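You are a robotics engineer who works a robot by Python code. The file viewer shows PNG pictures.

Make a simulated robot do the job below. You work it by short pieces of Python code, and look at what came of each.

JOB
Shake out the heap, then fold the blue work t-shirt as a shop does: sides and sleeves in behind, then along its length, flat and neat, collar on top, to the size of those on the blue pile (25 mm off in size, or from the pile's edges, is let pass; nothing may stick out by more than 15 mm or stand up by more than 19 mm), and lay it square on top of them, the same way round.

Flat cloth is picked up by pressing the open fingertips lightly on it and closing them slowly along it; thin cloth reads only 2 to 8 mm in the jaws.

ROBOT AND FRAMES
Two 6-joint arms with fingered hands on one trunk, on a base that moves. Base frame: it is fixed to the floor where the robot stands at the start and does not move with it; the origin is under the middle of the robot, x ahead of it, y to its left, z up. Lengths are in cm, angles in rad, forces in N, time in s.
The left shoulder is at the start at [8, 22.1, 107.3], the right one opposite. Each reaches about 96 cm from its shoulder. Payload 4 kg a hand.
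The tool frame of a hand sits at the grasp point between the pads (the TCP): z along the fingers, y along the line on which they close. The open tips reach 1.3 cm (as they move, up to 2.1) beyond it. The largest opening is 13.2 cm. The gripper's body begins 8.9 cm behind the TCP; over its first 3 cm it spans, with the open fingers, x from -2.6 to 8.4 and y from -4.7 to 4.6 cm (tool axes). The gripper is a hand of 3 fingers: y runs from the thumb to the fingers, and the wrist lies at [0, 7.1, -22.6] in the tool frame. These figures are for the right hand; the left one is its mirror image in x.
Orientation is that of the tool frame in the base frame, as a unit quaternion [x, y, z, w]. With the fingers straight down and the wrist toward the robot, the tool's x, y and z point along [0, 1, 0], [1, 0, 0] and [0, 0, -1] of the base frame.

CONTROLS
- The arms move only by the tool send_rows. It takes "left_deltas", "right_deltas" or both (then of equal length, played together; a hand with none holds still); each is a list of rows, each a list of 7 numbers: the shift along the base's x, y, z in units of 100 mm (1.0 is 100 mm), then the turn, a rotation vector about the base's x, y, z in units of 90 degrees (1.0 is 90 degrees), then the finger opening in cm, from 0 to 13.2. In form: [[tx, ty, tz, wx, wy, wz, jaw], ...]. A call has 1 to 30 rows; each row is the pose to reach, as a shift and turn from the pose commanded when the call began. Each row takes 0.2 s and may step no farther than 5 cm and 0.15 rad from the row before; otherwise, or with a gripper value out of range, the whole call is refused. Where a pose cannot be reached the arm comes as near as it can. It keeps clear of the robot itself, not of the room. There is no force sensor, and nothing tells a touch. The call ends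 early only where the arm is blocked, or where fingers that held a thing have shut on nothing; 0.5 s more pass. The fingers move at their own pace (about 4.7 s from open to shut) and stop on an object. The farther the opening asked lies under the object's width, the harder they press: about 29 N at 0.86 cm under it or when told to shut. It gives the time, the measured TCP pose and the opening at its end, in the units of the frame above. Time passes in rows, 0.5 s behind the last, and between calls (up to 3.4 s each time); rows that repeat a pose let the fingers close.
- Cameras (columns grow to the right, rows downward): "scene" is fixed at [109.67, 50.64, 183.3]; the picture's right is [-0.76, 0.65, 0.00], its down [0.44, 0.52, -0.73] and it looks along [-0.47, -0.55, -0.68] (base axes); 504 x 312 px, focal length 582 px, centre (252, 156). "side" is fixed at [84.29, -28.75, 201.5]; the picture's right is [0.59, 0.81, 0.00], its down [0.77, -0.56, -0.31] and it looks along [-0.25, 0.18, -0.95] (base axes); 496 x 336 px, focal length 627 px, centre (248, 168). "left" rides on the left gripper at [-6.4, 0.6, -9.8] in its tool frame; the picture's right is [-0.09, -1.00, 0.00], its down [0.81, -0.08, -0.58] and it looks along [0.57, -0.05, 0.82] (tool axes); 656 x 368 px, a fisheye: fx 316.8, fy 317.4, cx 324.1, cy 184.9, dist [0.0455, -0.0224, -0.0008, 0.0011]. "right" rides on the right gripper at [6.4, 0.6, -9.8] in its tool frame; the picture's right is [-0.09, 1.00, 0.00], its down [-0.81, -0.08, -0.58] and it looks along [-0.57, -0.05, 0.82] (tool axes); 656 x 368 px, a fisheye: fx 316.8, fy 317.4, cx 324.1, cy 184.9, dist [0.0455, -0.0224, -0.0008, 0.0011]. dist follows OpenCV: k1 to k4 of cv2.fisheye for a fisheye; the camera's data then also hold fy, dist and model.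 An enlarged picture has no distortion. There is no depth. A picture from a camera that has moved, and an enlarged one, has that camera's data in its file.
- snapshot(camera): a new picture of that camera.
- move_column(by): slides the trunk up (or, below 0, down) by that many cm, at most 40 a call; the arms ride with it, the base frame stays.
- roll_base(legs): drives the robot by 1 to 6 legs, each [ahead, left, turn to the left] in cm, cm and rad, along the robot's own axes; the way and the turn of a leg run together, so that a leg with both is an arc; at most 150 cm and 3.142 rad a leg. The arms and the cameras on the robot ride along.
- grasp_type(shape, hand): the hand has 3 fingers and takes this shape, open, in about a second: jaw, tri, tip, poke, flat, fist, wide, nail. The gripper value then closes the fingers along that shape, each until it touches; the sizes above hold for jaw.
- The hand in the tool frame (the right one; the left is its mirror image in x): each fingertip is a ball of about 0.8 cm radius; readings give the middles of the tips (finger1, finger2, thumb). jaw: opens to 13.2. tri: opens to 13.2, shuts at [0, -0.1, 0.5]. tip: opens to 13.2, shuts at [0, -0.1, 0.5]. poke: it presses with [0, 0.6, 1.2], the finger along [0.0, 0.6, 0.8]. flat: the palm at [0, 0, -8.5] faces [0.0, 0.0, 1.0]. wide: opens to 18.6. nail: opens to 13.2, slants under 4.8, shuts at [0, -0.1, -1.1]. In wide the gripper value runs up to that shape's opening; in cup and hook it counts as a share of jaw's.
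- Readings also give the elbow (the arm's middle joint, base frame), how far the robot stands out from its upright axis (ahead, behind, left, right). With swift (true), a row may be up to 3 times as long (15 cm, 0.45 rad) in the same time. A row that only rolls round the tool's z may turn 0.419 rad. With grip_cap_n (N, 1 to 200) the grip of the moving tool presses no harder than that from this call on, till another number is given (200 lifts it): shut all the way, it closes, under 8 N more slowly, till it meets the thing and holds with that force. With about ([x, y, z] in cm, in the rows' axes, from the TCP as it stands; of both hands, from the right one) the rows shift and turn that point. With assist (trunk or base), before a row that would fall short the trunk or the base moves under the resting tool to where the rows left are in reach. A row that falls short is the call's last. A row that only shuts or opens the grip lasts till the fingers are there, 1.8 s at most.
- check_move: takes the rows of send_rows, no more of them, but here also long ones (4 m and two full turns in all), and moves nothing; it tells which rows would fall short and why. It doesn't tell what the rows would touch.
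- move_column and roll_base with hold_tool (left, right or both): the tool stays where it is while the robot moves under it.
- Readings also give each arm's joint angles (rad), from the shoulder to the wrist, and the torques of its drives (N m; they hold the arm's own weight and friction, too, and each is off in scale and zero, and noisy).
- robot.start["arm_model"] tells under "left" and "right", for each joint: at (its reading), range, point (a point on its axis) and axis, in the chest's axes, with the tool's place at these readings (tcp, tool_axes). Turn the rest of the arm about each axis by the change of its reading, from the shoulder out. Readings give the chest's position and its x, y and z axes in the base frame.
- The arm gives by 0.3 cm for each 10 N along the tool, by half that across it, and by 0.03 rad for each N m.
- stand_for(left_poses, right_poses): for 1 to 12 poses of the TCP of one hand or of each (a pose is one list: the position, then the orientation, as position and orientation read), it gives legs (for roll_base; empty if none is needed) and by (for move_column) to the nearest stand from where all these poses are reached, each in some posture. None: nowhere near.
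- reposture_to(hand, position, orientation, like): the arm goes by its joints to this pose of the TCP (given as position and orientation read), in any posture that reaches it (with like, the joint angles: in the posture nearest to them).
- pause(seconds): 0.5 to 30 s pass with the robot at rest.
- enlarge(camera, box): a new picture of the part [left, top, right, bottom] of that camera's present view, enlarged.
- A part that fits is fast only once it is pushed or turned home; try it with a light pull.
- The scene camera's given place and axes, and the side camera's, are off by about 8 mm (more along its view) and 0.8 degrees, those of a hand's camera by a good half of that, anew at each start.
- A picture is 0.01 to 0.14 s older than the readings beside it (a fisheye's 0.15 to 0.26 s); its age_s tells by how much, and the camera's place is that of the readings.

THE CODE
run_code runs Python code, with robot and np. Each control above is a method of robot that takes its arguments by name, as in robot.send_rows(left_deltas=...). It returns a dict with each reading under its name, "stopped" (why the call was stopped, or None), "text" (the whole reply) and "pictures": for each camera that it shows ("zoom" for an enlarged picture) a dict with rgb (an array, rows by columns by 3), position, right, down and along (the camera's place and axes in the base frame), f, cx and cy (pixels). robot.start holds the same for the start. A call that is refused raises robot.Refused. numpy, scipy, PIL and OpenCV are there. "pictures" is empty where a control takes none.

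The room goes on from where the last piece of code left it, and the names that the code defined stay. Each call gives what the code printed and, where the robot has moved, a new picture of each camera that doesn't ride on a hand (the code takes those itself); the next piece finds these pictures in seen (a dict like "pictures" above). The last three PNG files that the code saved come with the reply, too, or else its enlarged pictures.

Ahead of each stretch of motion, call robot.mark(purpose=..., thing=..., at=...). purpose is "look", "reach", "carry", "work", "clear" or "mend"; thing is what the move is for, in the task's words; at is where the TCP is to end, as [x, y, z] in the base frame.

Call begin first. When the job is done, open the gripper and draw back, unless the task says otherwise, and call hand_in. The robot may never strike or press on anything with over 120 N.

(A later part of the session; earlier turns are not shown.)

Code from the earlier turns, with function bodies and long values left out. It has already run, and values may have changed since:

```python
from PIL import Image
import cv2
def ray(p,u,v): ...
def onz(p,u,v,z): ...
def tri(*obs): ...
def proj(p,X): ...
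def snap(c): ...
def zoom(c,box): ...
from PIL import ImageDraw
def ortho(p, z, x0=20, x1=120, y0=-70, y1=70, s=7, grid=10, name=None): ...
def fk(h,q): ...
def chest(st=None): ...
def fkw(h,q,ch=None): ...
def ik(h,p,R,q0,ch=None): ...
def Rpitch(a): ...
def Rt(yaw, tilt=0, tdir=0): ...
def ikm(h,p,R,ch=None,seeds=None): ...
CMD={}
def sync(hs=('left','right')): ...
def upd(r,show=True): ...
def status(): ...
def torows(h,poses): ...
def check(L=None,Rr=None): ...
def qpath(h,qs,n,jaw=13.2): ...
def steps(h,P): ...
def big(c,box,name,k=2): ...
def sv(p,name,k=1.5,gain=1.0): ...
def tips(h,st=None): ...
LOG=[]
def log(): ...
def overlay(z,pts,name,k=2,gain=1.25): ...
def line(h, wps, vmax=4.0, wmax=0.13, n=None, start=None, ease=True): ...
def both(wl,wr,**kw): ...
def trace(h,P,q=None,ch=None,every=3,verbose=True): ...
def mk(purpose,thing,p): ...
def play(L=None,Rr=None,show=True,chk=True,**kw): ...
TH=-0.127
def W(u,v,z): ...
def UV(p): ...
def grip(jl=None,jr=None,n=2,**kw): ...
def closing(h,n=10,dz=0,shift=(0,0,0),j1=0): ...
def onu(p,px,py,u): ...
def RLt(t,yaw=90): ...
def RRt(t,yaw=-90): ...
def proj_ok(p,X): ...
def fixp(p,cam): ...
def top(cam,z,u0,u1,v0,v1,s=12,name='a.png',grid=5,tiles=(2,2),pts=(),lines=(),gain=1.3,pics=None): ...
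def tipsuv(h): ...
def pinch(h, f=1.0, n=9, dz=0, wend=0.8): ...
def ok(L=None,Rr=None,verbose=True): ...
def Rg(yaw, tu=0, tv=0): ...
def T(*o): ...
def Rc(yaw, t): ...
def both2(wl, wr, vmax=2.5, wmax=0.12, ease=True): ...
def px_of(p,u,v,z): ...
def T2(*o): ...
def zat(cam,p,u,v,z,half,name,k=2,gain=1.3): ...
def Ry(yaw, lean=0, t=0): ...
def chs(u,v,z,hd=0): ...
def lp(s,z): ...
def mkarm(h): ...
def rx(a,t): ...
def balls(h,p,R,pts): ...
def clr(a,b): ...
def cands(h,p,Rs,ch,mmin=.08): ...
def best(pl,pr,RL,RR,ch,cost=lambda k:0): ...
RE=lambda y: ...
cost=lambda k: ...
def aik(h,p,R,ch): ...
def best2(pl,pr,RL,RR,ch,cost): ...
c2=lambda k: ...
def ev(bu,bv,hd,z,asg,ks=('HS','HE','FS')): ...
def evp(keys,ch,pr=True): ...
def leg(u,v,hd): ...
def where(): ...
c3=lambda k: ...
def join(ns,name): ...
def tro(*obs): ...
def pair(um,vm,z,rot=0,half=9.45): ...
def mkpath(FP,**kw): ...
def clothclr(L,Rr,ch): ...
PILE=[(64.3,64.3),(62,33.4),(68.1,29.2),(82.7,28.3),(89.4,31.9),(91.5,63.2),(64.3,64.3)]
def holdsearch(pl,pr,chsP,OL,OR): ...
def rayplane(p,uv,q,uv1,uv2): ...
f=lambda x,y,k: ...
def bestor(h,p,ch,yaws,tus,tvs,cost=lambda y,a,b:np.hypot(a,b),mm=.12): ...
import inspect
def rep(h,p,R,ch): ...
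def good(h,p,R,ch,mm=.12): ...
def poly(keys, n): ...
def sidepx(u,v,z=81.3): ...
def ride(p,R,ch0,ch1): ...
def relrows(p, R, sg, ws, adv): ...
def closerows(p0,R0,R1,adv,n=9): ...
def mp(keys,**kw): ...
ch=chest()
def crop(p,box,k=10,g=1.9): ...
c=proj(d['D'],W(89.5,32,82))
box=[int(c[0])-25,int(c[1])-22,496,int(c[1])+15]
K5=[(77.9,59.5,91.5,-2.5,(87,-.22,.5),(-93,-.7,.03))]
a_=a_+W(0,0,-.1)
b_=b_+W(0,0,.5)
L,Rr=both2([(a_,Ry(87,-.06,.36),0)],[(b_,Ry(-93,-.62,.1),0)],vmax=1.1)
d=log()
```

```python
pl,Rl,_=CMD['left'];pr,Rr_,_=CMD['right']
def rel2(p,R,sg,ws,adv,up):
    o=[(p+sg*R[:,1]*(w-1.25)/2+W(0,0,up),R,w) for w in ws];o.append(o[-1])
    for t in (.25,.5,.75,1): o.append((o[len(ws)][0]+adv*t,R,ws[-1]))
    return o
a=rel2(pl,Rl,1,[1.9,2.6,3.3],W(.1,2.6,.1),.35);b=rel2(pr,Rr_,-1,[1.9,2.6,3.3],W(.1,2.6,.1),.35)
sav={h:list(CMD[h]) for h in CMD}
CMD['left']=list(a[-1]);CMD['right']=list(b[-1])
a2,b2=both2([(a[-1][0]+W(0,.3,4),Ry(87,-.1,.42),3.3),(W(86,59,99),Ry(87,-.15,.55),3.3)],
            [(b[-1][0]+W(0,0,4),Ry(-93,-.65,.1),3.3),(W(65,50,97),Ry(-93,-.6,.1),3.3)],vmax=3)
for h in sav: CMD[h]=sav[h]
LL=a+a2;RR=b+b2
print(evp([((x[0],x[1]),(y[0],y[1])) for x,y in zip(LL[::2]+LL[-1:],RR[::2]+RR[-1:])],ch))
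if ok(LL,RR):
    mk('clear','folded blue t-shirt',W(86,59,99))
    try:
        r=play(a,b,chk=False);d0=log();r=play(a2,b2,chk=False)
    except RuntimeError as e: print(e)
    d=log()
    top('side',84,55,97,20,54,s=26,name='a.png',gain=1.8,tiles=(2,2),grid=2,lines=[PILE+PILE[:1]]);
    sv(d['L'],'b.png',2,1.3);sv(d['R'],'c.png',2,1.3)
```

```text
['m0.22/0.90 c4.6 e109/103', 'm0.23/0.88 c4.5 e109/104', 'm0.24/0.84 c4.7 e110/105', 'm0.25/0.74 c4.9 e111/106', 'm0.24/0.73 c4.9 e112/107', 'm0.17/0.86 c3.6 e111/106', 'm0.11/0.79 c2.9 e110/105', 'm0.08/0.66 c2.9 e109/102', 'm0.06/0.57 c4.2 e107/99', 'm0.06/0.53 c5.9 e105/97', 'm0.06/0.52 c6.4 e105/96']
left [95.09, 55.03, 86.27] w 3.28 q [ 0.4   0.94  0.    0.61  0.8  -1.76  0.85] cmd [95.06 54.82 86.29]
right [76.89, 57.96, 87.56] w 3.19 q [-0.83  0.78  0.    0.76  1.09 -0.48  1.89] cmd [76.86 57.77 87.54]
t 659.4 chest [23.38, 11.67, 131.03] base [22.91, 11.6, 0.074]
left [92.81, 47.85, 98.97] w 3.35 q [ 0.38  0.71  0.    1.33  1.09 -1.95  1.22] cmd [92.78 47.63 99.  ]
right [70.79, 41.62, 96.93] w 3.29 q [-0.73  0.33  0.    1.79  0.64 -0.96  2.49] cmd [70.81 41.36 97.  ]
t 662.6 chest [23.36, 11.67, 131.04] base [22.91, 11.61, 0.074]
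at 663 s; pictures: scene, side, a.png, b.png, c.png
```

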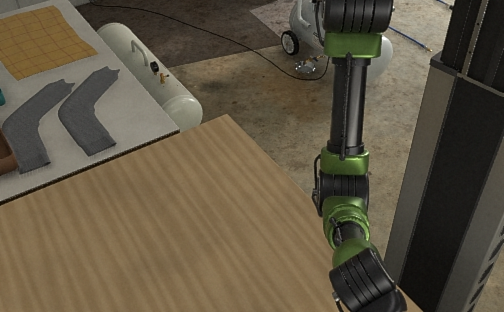

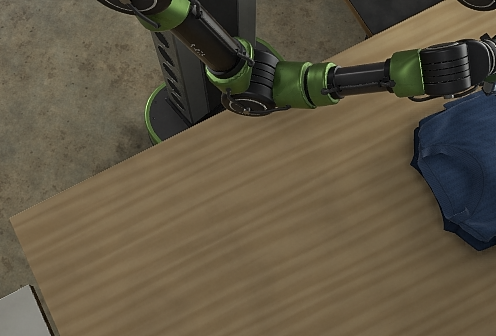

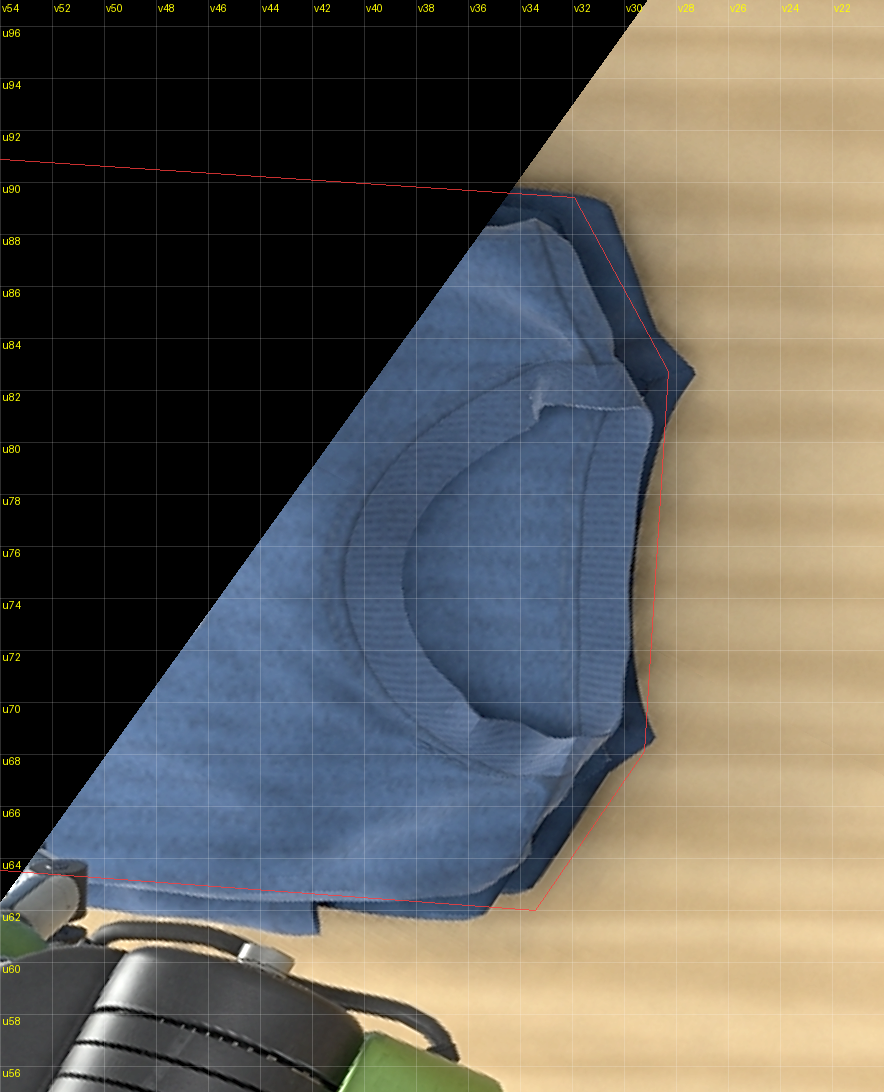

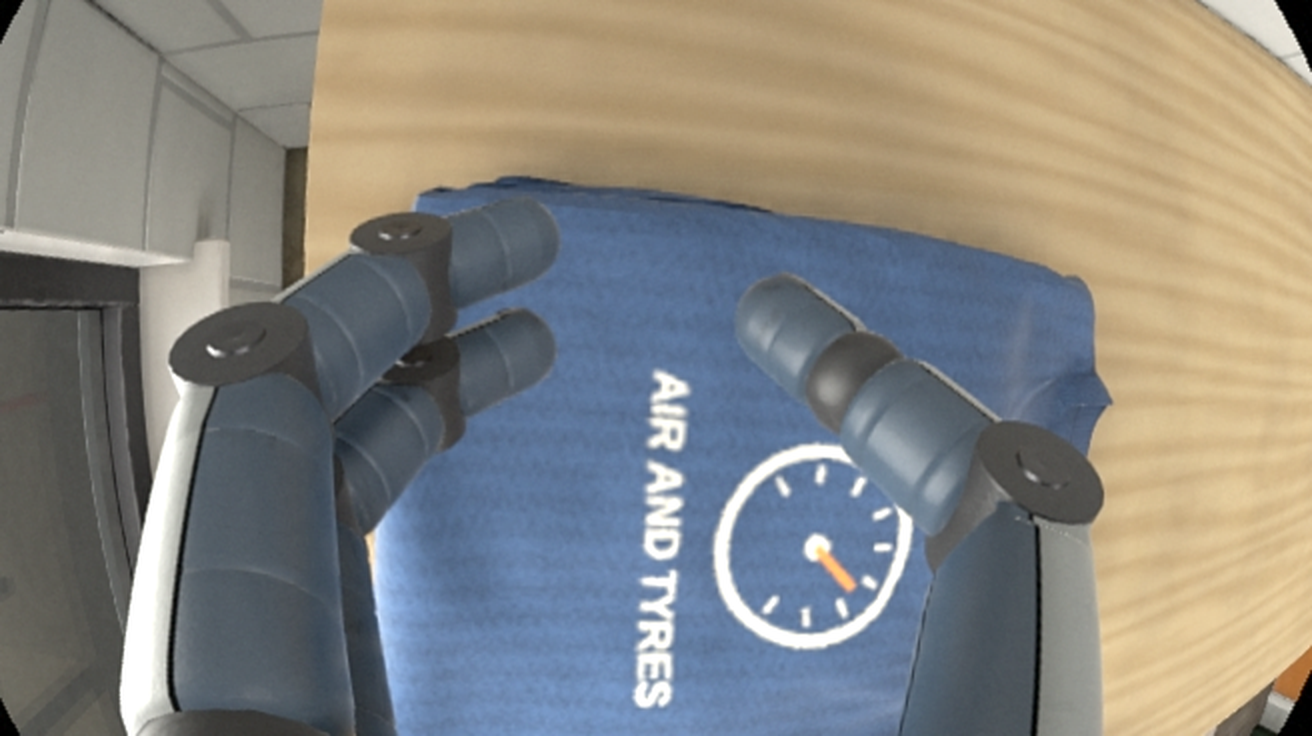

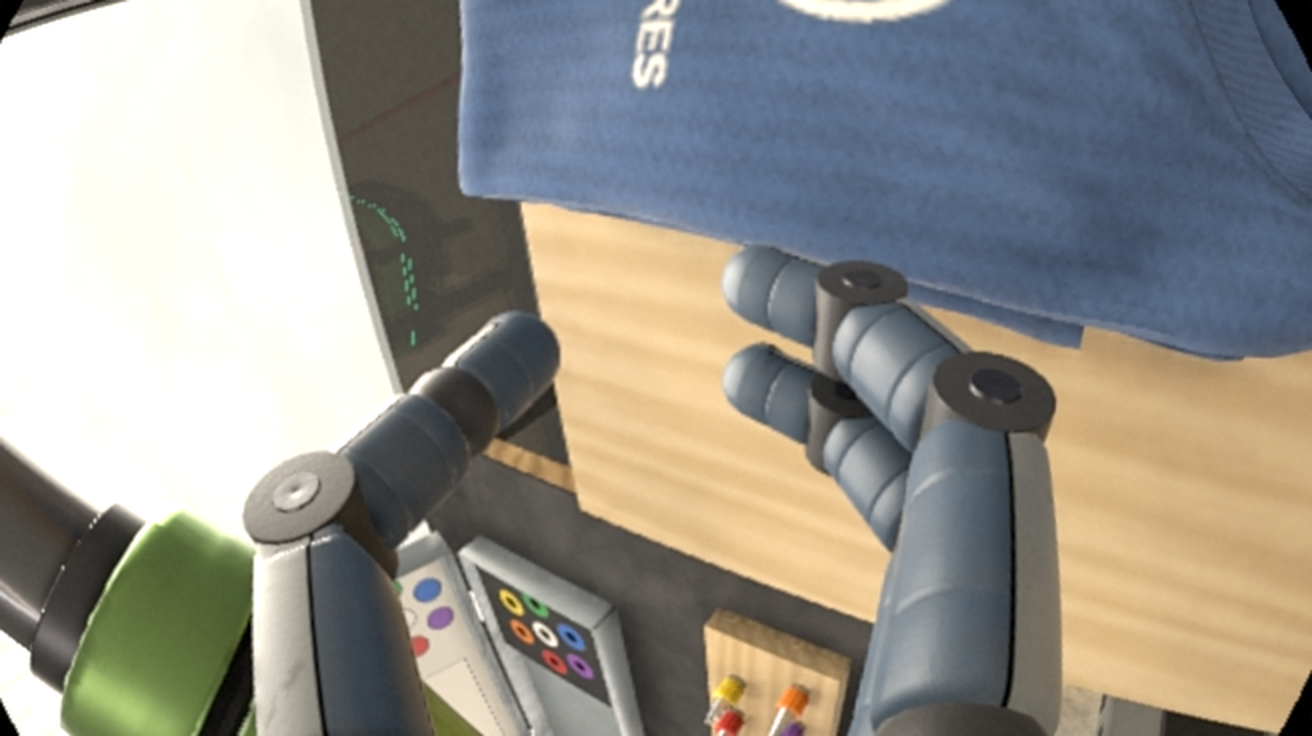

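```python
top('left',85,58,96,26,70,s=22,name='a.png',pics=[d['L']],grid=2,gain=1.2,lines=[PILE+PILE[:1]])
top('right',85,54,80,26,72,s=22,name='b.png',pics=[d['R']],grid=2,gain=1.2,lines=[PILE+PILE[:1]])
sv(d0['L'],'e.png',1,1.3);sv(d0['R'],'f.png',1,1.3);join(['e.png','f.png'],'c.png')
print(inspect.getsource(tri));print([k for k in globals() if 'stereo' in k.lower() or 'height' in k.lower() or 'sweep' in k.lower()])
```

```text
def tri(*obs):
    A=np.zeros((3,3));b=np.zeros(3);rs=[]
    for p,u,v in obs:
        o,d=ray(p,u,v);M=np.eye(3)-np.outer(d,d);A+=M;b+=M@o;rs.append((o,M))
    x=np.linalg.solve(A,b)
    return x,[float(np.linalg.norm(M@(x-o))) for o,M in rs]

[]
at 663 s; pictures: a.png, b.png, c.png
```

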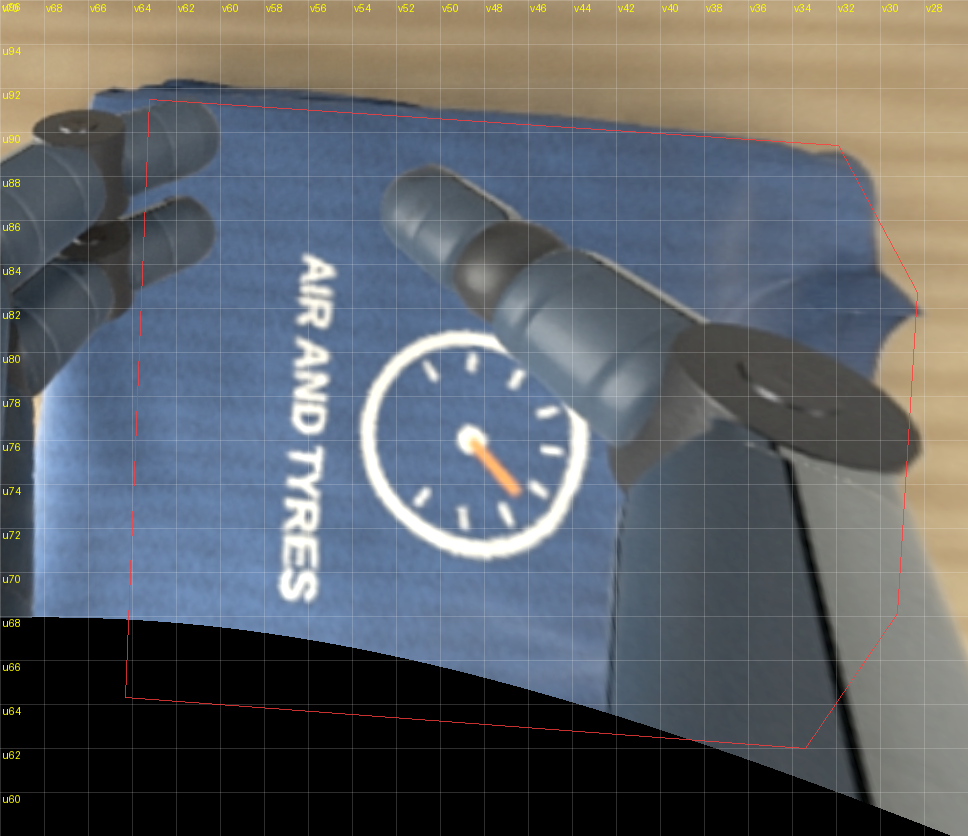

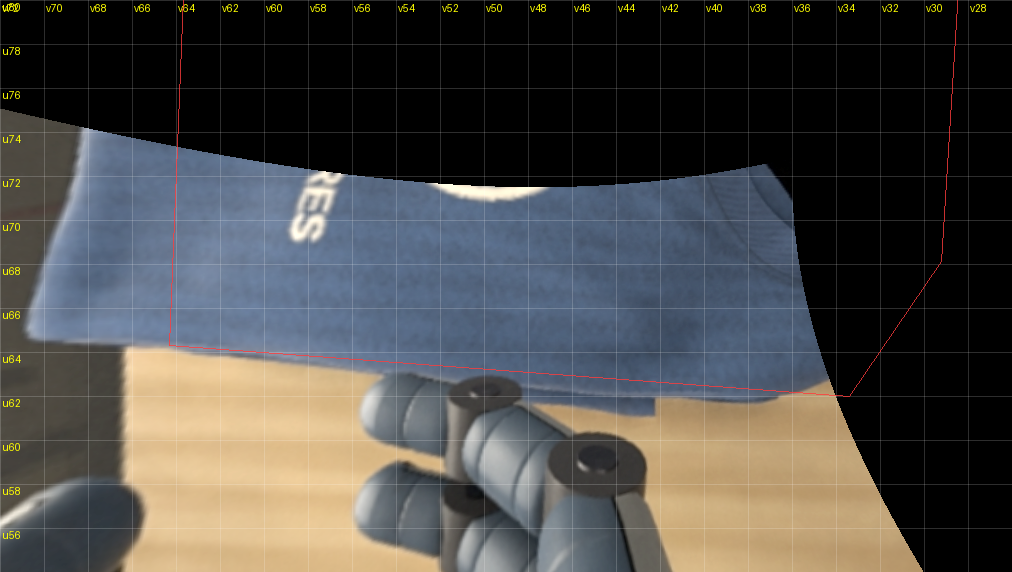

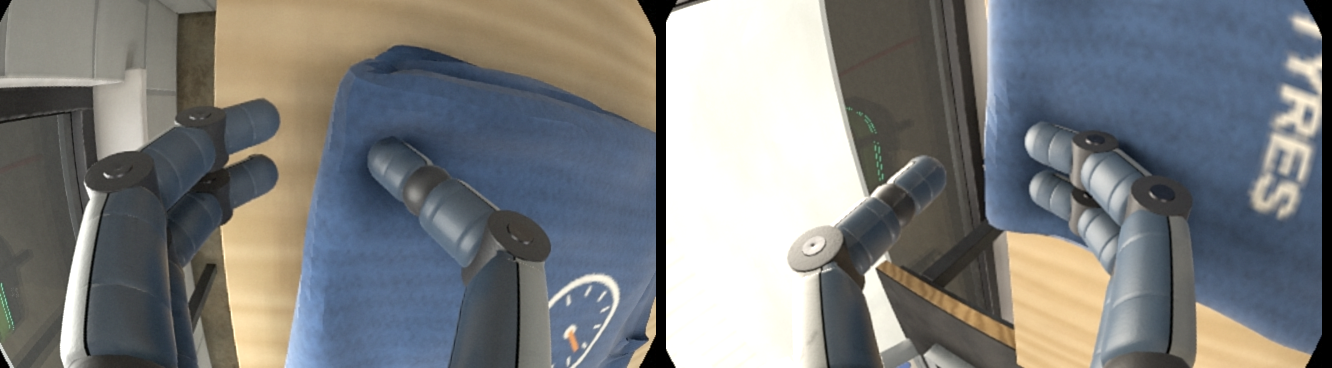

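```python
for i in (-3,-2,-1): print(UV(LOG[i]['L']['position']).round(1),UV(LOG[i]['R']['position']).round(1))
top('left',83.5,66,96,52,76,s=26,name='e.png',pics=[LOG[-3]['L']],grid=2,gain=1.2,lines=[PILE+PILE[:1]])
top('left',85.0,66,96,52,76,s=26,name='f.png',pics=[LOG[-2]['L']],grid=2,gain=1.2,lines=[PILE+PILE[:1]])
join(['e.png','f.png'],'a.png')
Lp,Rp,Dp=d['L'],d['R'],d['D']
print('near fold corner',T2((Rp,232,95.5),(d0['R'],322,226)))
print('far fold corner',T2((Lp,209,98.5),(d0['L'],349,68)))
print('S',T2((Rp,324,44),(d0['R'],607,217),(Lp,328,353)))
print('gauge',T2((Lp,408.5,273),(d0['L'],571,333),(LOG[-1]['L'],408.5,273)))
print('hem corner',T2((Rp,540,173.5),(Dp,*proj(Dp,W(61.05,41.75,84)))))
```

```text
[89.8 64.  97.5] [74.  57.1 95. ]
[89.9 67.7 97.6] [74.2 60.6 95.8]
[ 86.4  61.5 110.4] [ 70.1  43.7 105.3]
near fold corner (array([65.03, 68.98, 86.06]), array([0.04, 0.04]))
far fold corner (array([91.4 , 65.64, 85.34]), array([0.11, 0.11]))
S (array([69.14, 57.03, 86.19]), array([0.24, 0.42, 0.63]))
gauge (array([76.5 , 49.24, 86.31]), array([0.08, 0.17, 0.08]))
hem corner (array([60.77, 42.03, 83.69]), array([0.21, 0.21]))
at 663 s; pictures: a.png
```

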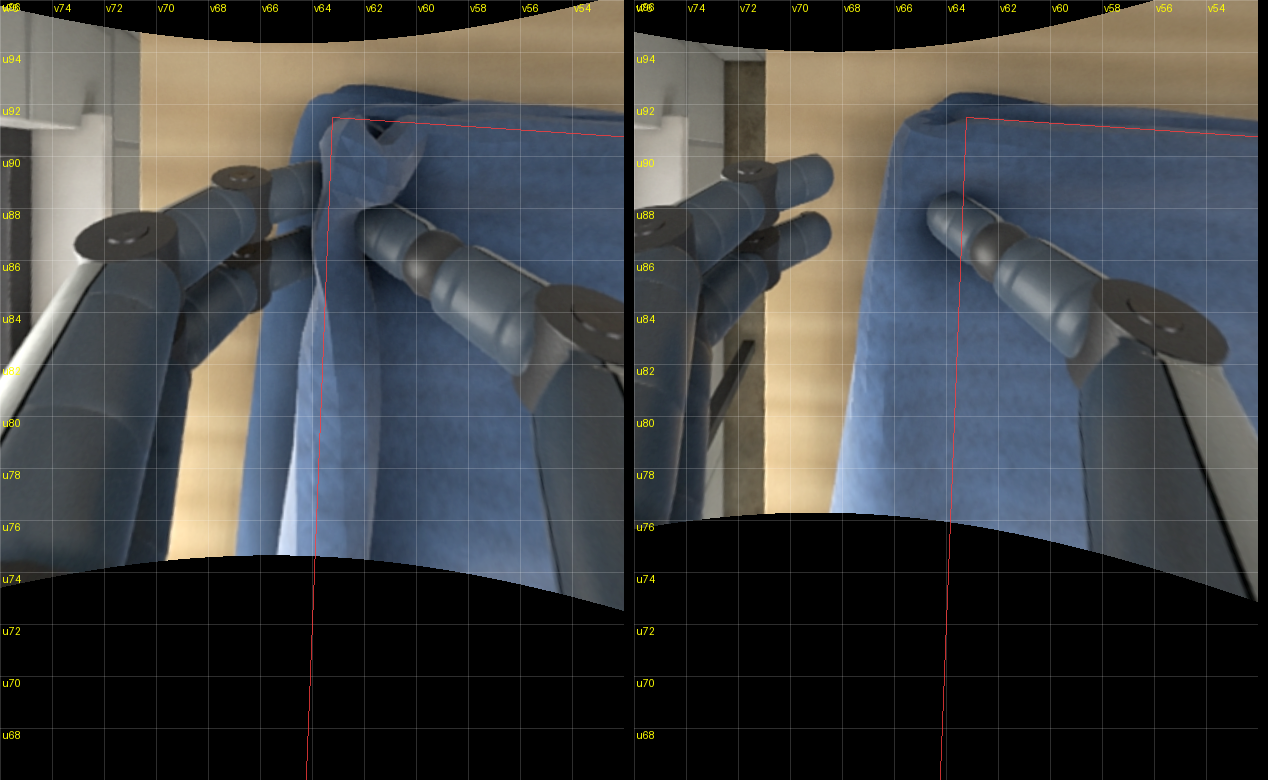

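```python
from scipy import ndimage as ndi
def ortho(pics,cam,z,u0,u1,v0,v1,s):
    H=int((u1-u0)*s);Wd=int((v1-v0)*s);vv,uu=np.mgrid[0:H,0:Wd]
    U=u1-(vv+.5)/s;V=v1-(uu+.5)/s
    X=np.stack([U*np.cos(TH)-V*np.sin(TH),U*np.sin(TH)+V*np.cos(TH),np.full(U.shape,float(z))],-1)
    out=np.zeros((H,Wd),np.float32);m=np.zeros((H,Wd),bool)
    for p in pics:
        p=fixp(p,cam);uv,ok_=proj_ok(p,X);uv=uv.astype(np.float32)
        g=np.log(p['rgb'].astype(np.float32).mean(2)+8)
        im=cv2.remap(g,uv[...,0],uv[...,1],cv2.INTER_LINEAR);out[ok_]=im[ok_];m|=ok_
    return out,m
def tilesof(cam,boxes): return [zoom(cam,b) for b in boxes]
def sweep(A,B,box,zs,s=8,win=1.1):
    S=[]
    for z in zs:
        a,ma=ortho(A[1],A[0],z,*box,s);b,mb=ortho(B[1],B[0],z,*box,s)
        hp=lambda x:ndi.gaussian_filter(x,.9)-ndi.gaussian_filter(x,.45*s)
        a=np.clip(hp(a),-.06,.06);b=np.clip(hp(b),-.06,.06);g=lambda x:ndi.gaussian_filter(x,win*s)
        n=g(a*b)/np.sqrt(g(a*a)*g(b*b)+1e-12);n[~ndi.binary_erosion(ma&mb,iterations=4)]=-1;S.append(n)
    S=np.array(S);return zs[S.argmax(0)],S.max(0),S
def showh(Z,C,box,s,name,thr=.45,z0=83,z1=88):
    im=cv2.applyColorMap((np.clip((Z-z0)/(z1-z0),0,1)*255).astype(np.uint8),cv2.COLORMAP_JET)[...,::-1].copy();im[C<thr]=40
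    k=3;I=Image.fromarray(cv2.resize(im,None,fx=k,fy=k,interpolation=cv2.INTER_NEAREST));dr=ImageDraw.Draw(I)
    for u in np.arange(box[0]+1,box[1],2):
        for v in np.arange(box[2]+1,box[3],2):
            i,j=int((box[1]-u)*s),int((box[3]-v)*s)
            if C[i,j]>=thr: dr.text((j*k-11,i*k-5),'%.1f'%Z[i,j],fill=(0,0,0))
        dr.text((0,int((box[1]-u)*s)*k-5),'u%d'%u,fill=(255,255,0))
    for v in np.arange(box[2]+1,box[3],2): dr.text((int((box[3]-v)*s)*k-9,0),'v%d'%v,fill=(255,255,0))
    I.save(name)
TL=[d['L']]+tilesof('left',[[180,80,400,230],[360,80,580,230],[180,210,400,368],[360,210,580,368]])
TR=[d['R']]+tilesof('right',[[220,0,380,140],[350,0,520,170],[490,0,656,190]])
TD=[d['D']]+tilesof('side',[[405,90,496,160],[405,140,496,205],[420,190,496,255]])
box=(58,96,26,72);zs=np.arange(82.5,89,.15)
Z1,C1,S1=sweep(('left',TL),('left',[d0['L']]),box,zs)
showh(Z1,C1,box,8,'a.png')
Z2,C2,S2=sweep(('left',TL),('side',TD),box,zs)
showh(Z2,C2,box,8,'b.png')
Z3,C3,S3=sweep(('right',TR),('side',TD),box,zs)
Z4,C4,S4=sweep(('right',TR),('right',[d0['R']]),box,zs)
showh(np.where(C3>C4,Z3,Z4),np.maximum(C3,C4),box,8,'c.png')
```

```text
at 663 s; pictures: a.png, b.png, c.png
```

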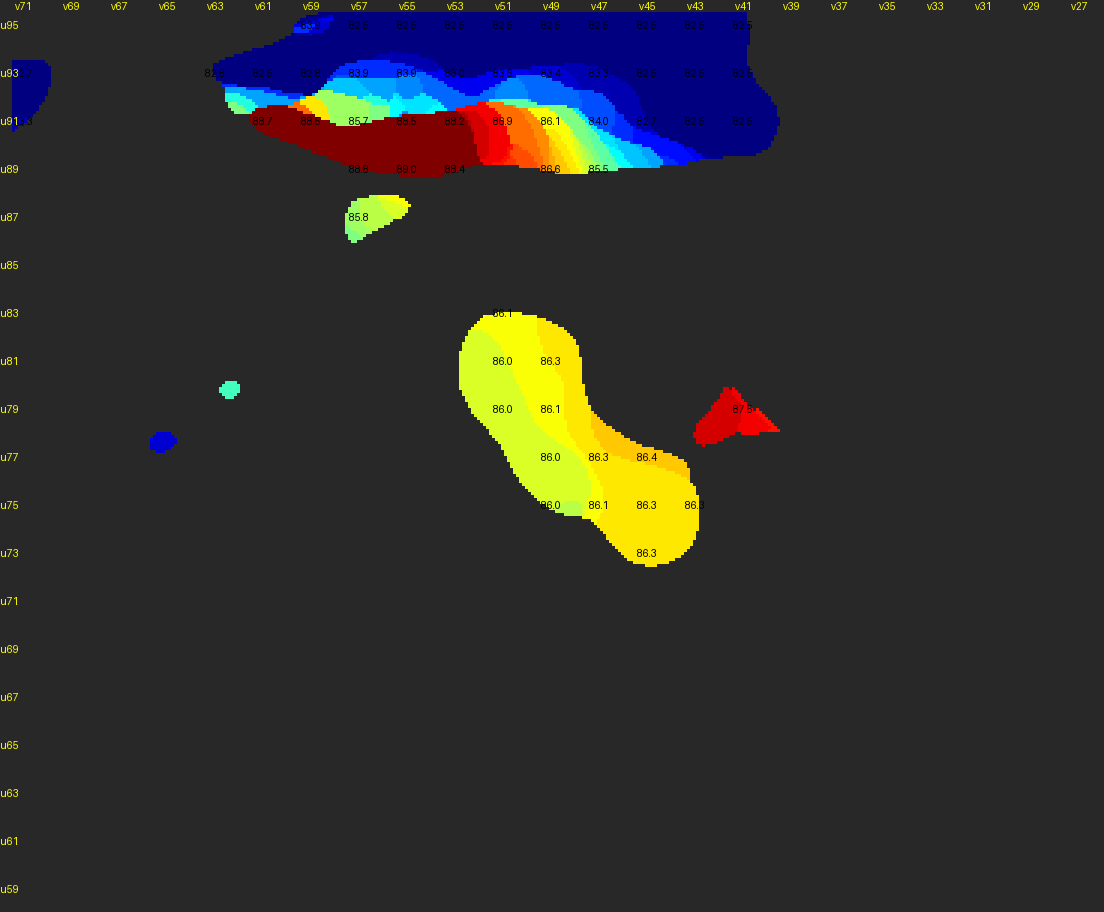

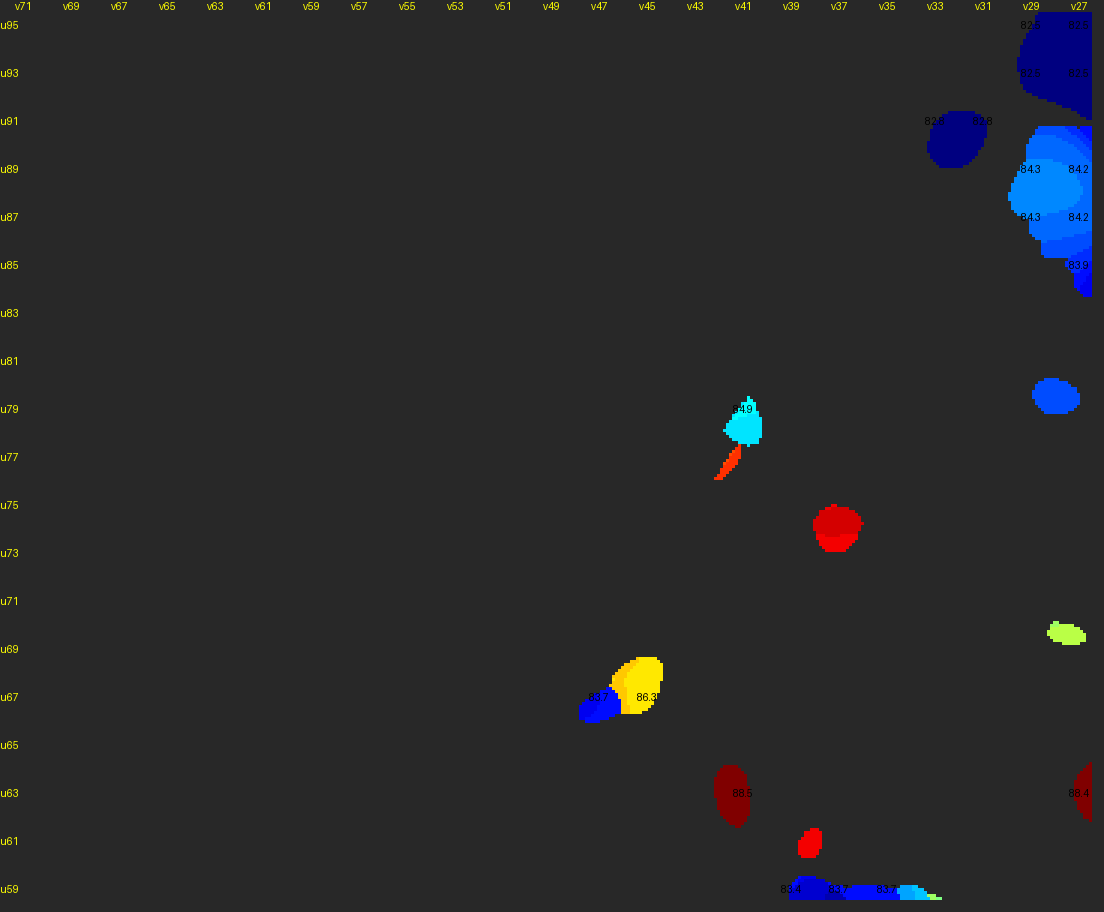

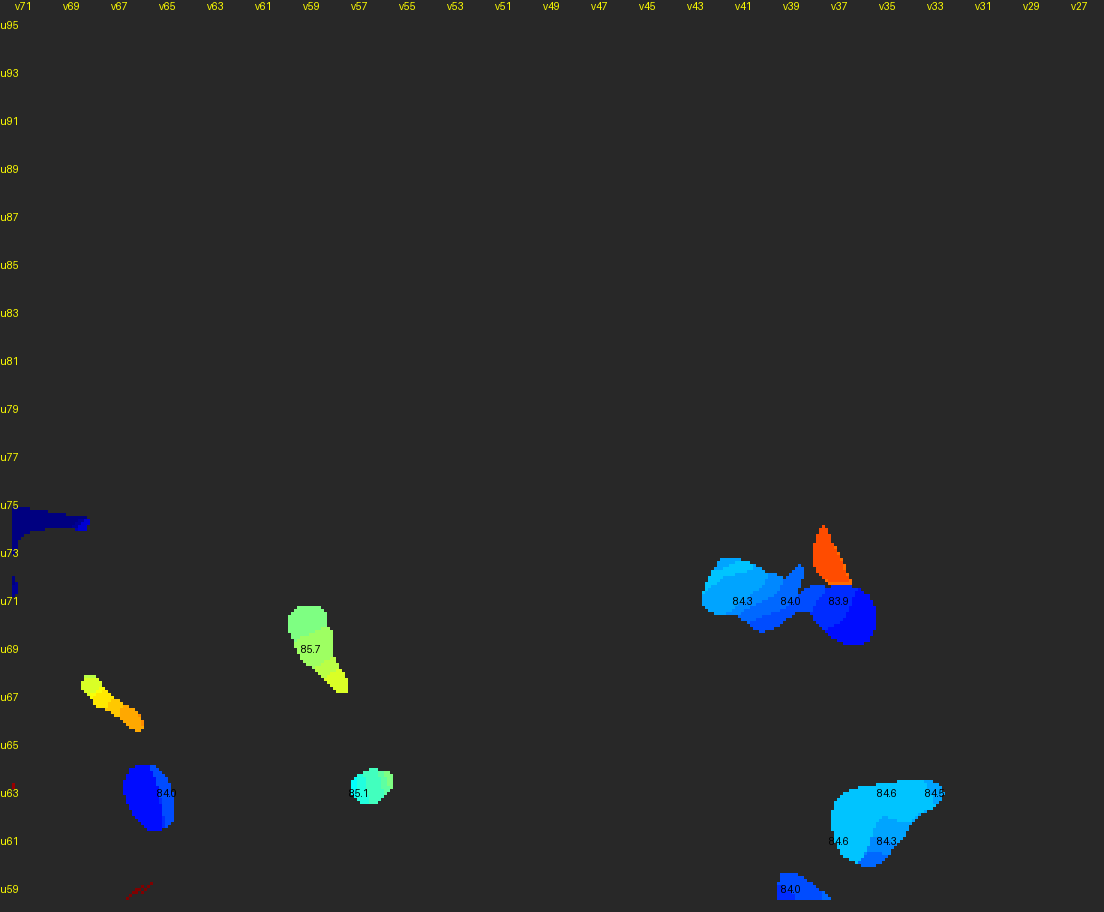

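```python
zs2=np.arange(79,87,.1)
for i,j,n in((-7,-5,'e'),(-7,-6,'f')):
    Z,C,S=sweep(('left',[LOG[i]['L']]),('left',[LOG[j]['L']]),(66,98,44,72),zs2)
    showh(Z,C,(66,98,44,72),8,n+'.png',.6,80,86)
join(['e.png','f.png'],'a.png')
# collar of the pile: side against the hand cameras
Z,C,S=sweep(('left',[LOG[-8]['L']]),('left',[LOG[-7]['L']]),(66,98,28,60),zs2)
showh(Z,C,(66,98,28,60),8,'b.png',.5,80,86)
```

```text
at 663 s; pictures: a.png, b.png
```

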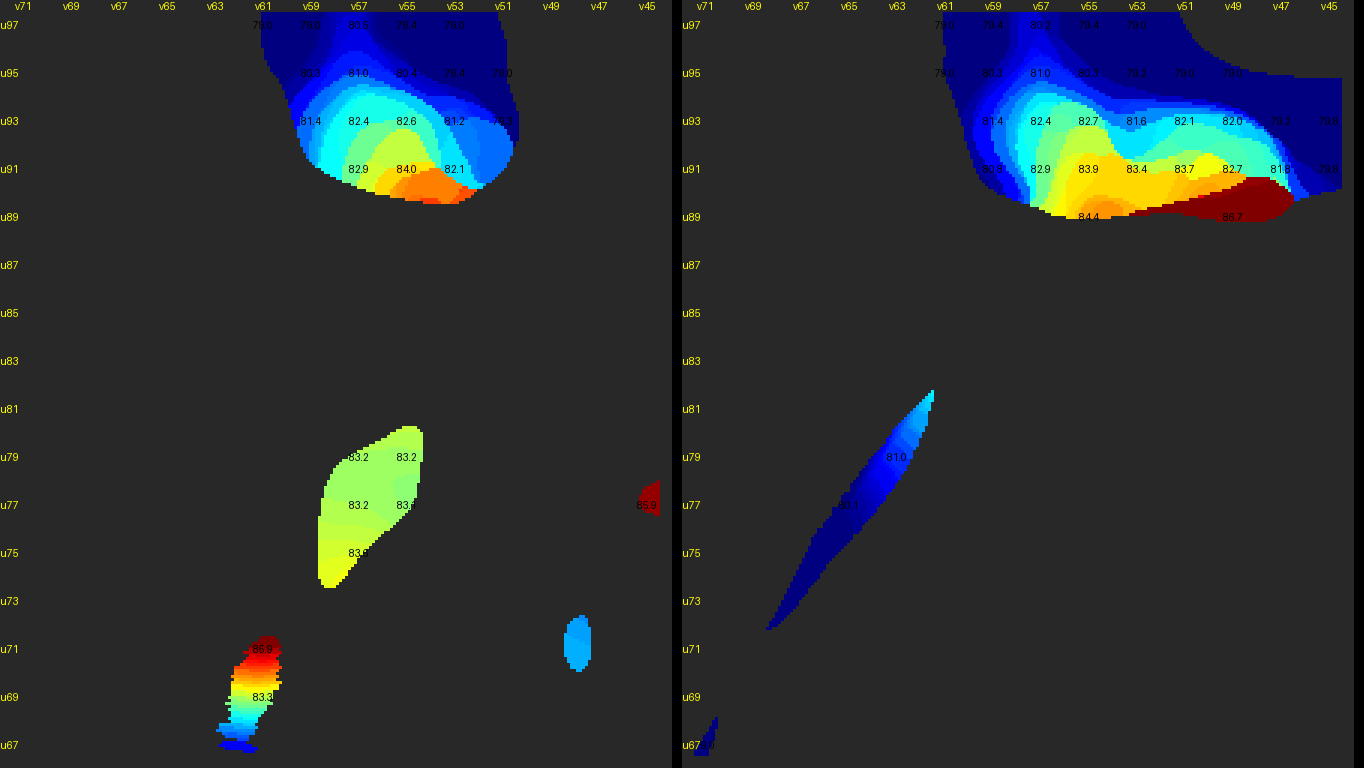

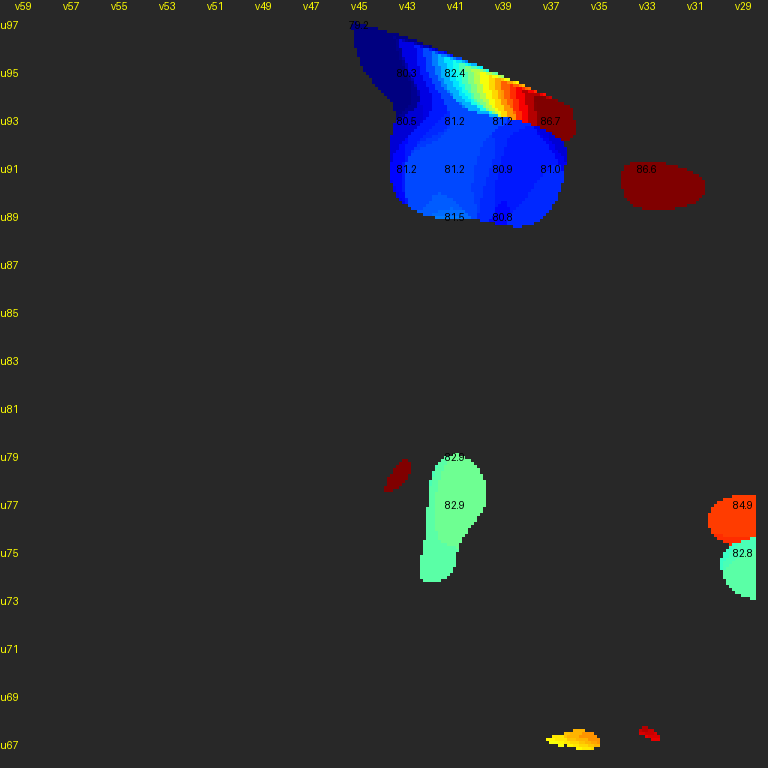

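```python
ch=chest()
OL=[(y,l,t) for y in(87,97) for l in(-.2,-.1,0,.1) for t in(.2,.3,.4,.5)];OR=[(-93,l,t) for l in(-.3,-.4,-.5,-.6) for t in(0,.1,.2)]
for dv in(0,-4):
    print(holdsearch(W(85,46.5+dv,86.3),W(66.6,49+dv,86.5),[ch],OL,OR)[:4])
for ol,orr in[((87,-.05,.3),(-93,-.5,.05)),((87,-.1,.3),(-93,-.55,.05)),((87,-.05,.25),(-93,-.55,.0))]:
    print(evp([((W(85,46.5+dv,86.3),Ry(*ol)),(W(66.6,49+dv,86.5),Ry(*orr))) for dv in(0,-4)],ch))
```

```text
[(4.39, 0.18, 4.5, (87, -0.2, 0.3), (-93, -0.6, 0)), (4.15, 0.25, 4.1, (97, -0.2, 0.2), (-93, -0.6, 0)), (4.09, 0.22, 4.1, (87, -0.2, 0.4), (-93, -0.6, 0.1)), (4.07, 0.18, 4.1, (87, -0.2, 0.3), (-93, -0.6, 0.1))]
[(4.9, 0.28, 4.9, (97, -0.2, 0.2), (-93, -0.6, 0)), (4.83, 0.21, 4.8, (87, -0.2, 0.3), (-93, -0.6, 0.1)), (4.62, 0.21, 4.6, (87, -0.2, 0.3), (-93, -0.6, 0)), (4.52, 0.21, 4.5, (87, -0.2, 0.3), (-93, -0.6, 0.2))]
['m0.19/0.69 c2.1 e101/96', 'm0.23/0.71 c2.8 e100/95']
['m0.19/0.74 c2.9 e101/96', 'm0.22/0.76 c3.7 e100/95']
['m0.17/0.74 c2.8 e101/96', 'm0.20/0.75 c3.4 e101/95']
at 663 s; pictures: none, as the robot has not moved
```

```python
Rl=Ry(92,-.15,.25);Rr_=Ry(-93,-.58,.03)
mk('mend','folded blue t-shirt',W(85.3,45.5,86.6))
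L,Rr=both2([(W(85.3,46.5,90.5),Rl,1.3),(W(85.3,45.5,86.6),Rl,1.3)],[(W(66.6,49,90.8),Rr_,1.3),(W(66.6,49,86.9),Rr_,1.3)],vmax=2)
print(evp([((a[0],a[1]),(b[0],b[1])) for a,b in zip(L[::2]+L[-1:],Rr[::2]+Rr[-1:])],ch))
r=play(L,Rr)
print(tipsuv('left'),tipsuv('right'))
d1=log()
top('side',84,55,97,20,54,s=26,name='a.png',gain=1.8,tiles=(2,2),grid=2,lines=[PILE+PILE[:1]]);
sv(d1['L'],'b.png',2,1.3);sv(d1['R'],'c.png',2,1.3)
```

```text
['m0.06/0.53 c6.1 e104/96', 'm0.07/0.54 c5.2 e103/96', 'm0.09/0.56 c4.2 e103/96', 'm0.11/0.59 c3.4 e102/96', 'm0.14/0.63 c2.6 e102/96', 'm0.17/0.68 c2.2 e102/96', 'm0.21/0.75 c2.7 e101/96', 'm0.22/0.76 c2.9 e101/96']
left [90.41, 34.56, 86.69] w 1.27 q [ 0.13  0.57  0.    1.28  0.91 -1.79  1.43] cmd [90.38 34.33 86.6 ]
right [72.25, 40.37, 86.97] w 1.32 q [-0.67  0.29  0.    1.57  0.85 -0.85  2.25] cmd [72.27 40.17 86.9 ]
t 666.1 chest [23.31, 11.59, 131.04] base [22.91, 11.61, 0.074]
[[86.65 47.07 86.3 ]
 [84.25 46.91 85.69]
 [85.41 44.19 86.58]] [[67.78 48.27 85.92]
 [65.33 48.39 85.76]
 [66.61 50.68 87.42]]
at 667 s; pictures: scene, side, a.png, b.png, c.png
```

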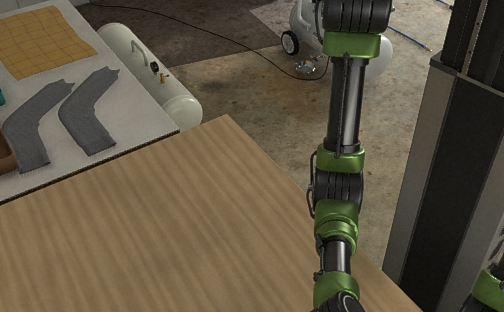

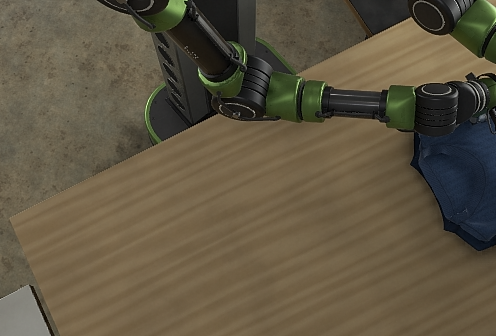

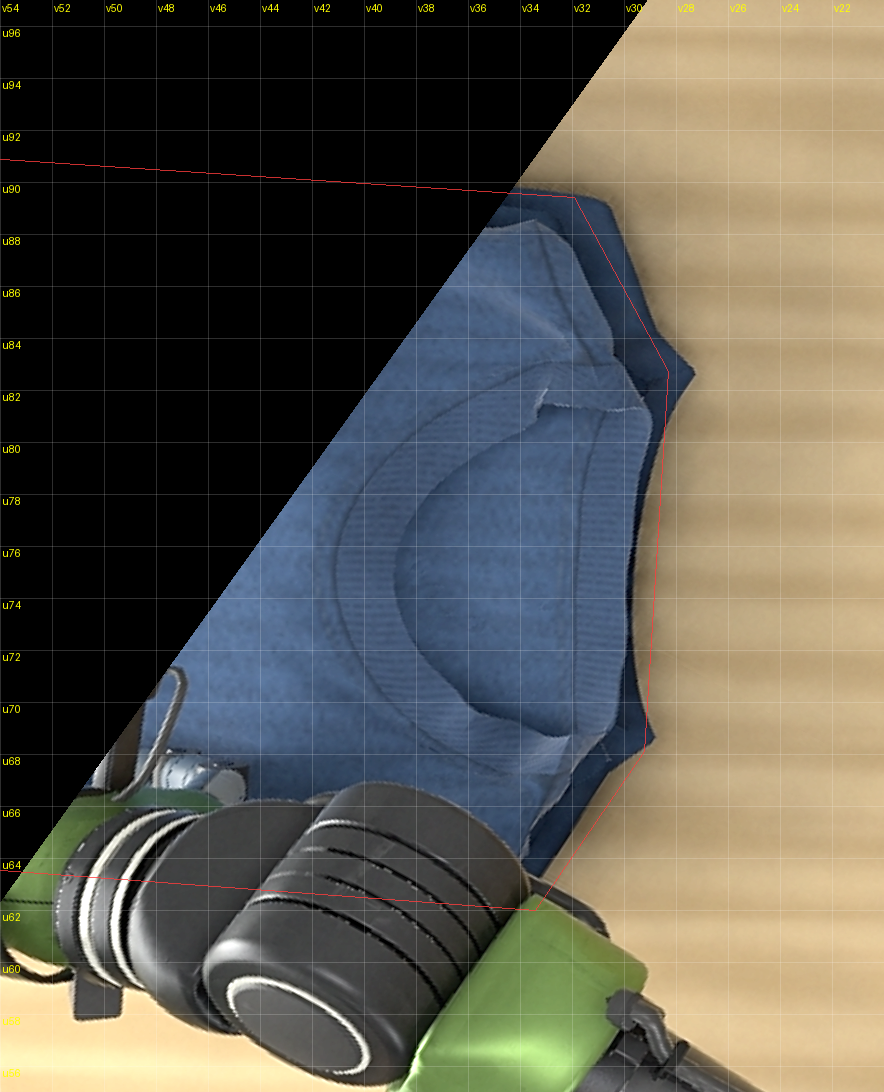

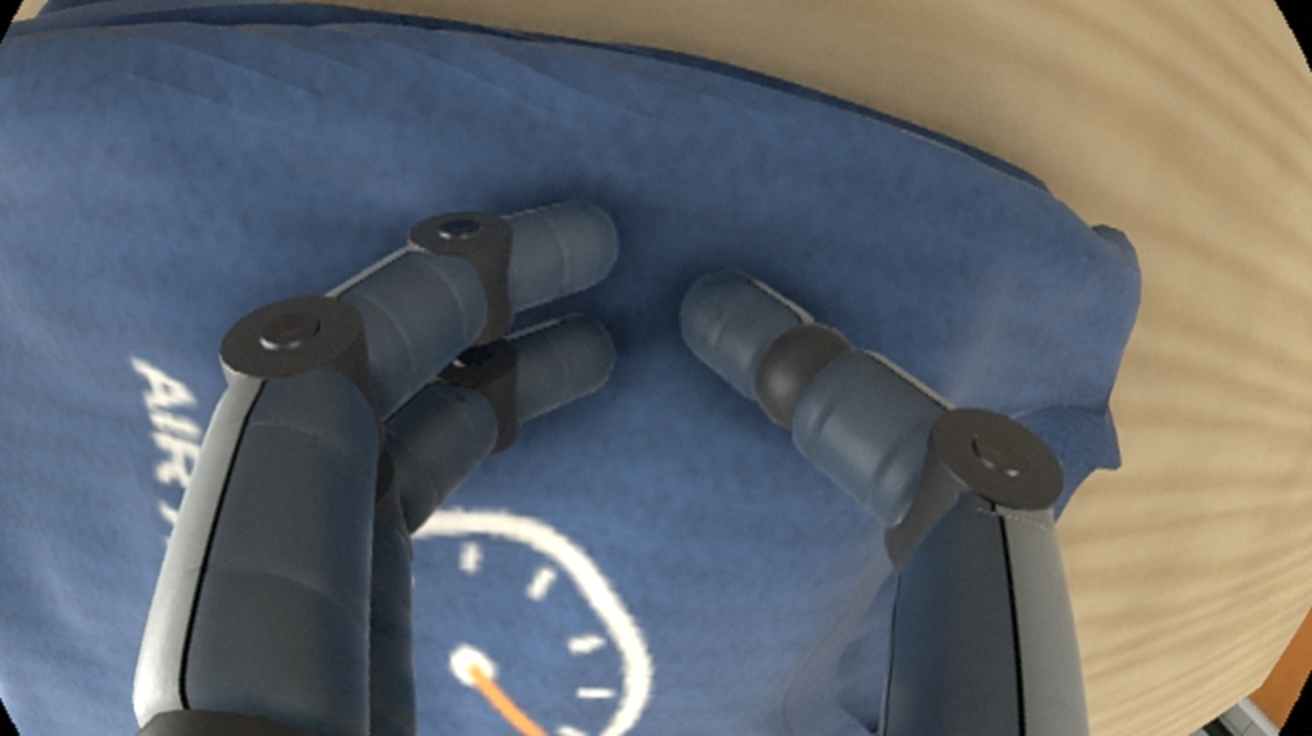

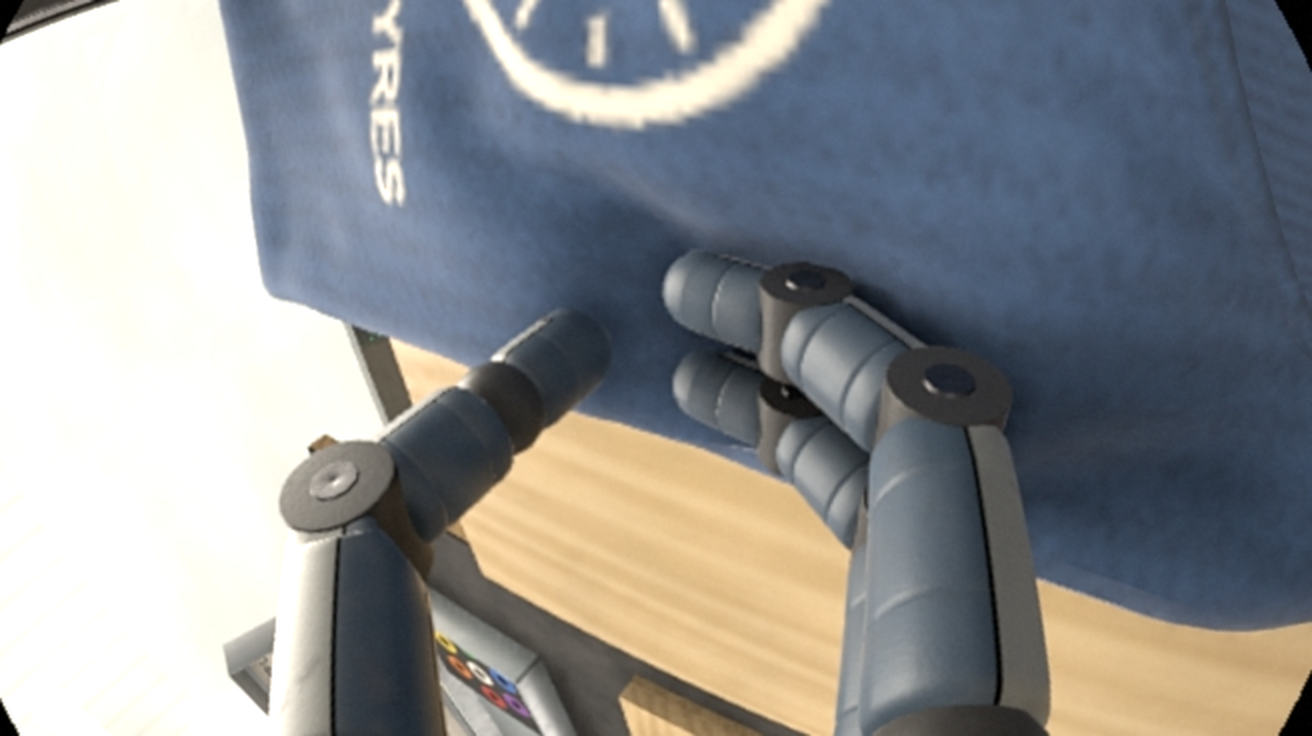

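```python
pl=CMD['left'][0];pr=CMD['right'][0]
mk('mend','folded blue t-shirt',pl+W(.2,-1.5,-.3))
a=[(pl+W(0,0,-.3),Rl,1.3)]*2+[(pl+W(.2*t,-1.5*t,-.3),Rl,1.3) for t in(.2,.45,.7,1)]
b=[(pr+W(0,0,-.3),Rr_,1.3)]*2+[(pr+W(.2*t,-1.5*t,-.3),Rr_,1.3) for t in(.2,.45,.7,1)]
r=play(a,b,chk=False)
print(tipsuv('left'),tipsuv('right'))
d2=log()
top('side',84,55,97,20,54,s=26,name='a.png',gain=1.8,tiles=(2,2),grid=2,lines=[PILE+PILE[:1]]);
top('left',85,74,96,28,68,s=18,name='e.png',pics=[d1['L']],grid=2,gain=1.4)
top('left',85,74,96,28,68,s=18,name='f.png',pics=[d2['L']],grid=2,gain=1.4);join(['e.png','f.png'],'b.png')
top('right',85.5,56,78,34,72,s=18,name='e.png',pics=[d1['R']],grid=2,gain=1.4)
top('right',85.5,56,78,34,72,s=18,name='f.png',pics=[d2['R']],grid=2,gain=1.4);join(['e.png','f.png'],'c.png')
```

```text
left [90.42, 33.29, 86.67] w 1.37 q [ 0.1   0.56  0.    1.29  0.9  -1.77  1.44] cmd [90.38 32.82 86.3 ]
right [72.21, 39.07, 86.76] w 1.25 q [-0.65  0.26  0.    1.6   0.87 -0.87  2.24] cmd [72.28 38.66 86.6 ]
t 668.8 chest [23.22, 11.68, 131.04] base [22.91, 11.61, 0.076]
[[86.82 45.82 86.29]
 [84.42 46.17 85.5 ]
 [85.58 42.93 86.55]] [[67.94 46.92 85.57]
 [65.45 47.13 85.62]
 [66.74 49.38 87.22]]
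at 670 s; pictures: scene, side, a.png, b.png, c.png
```

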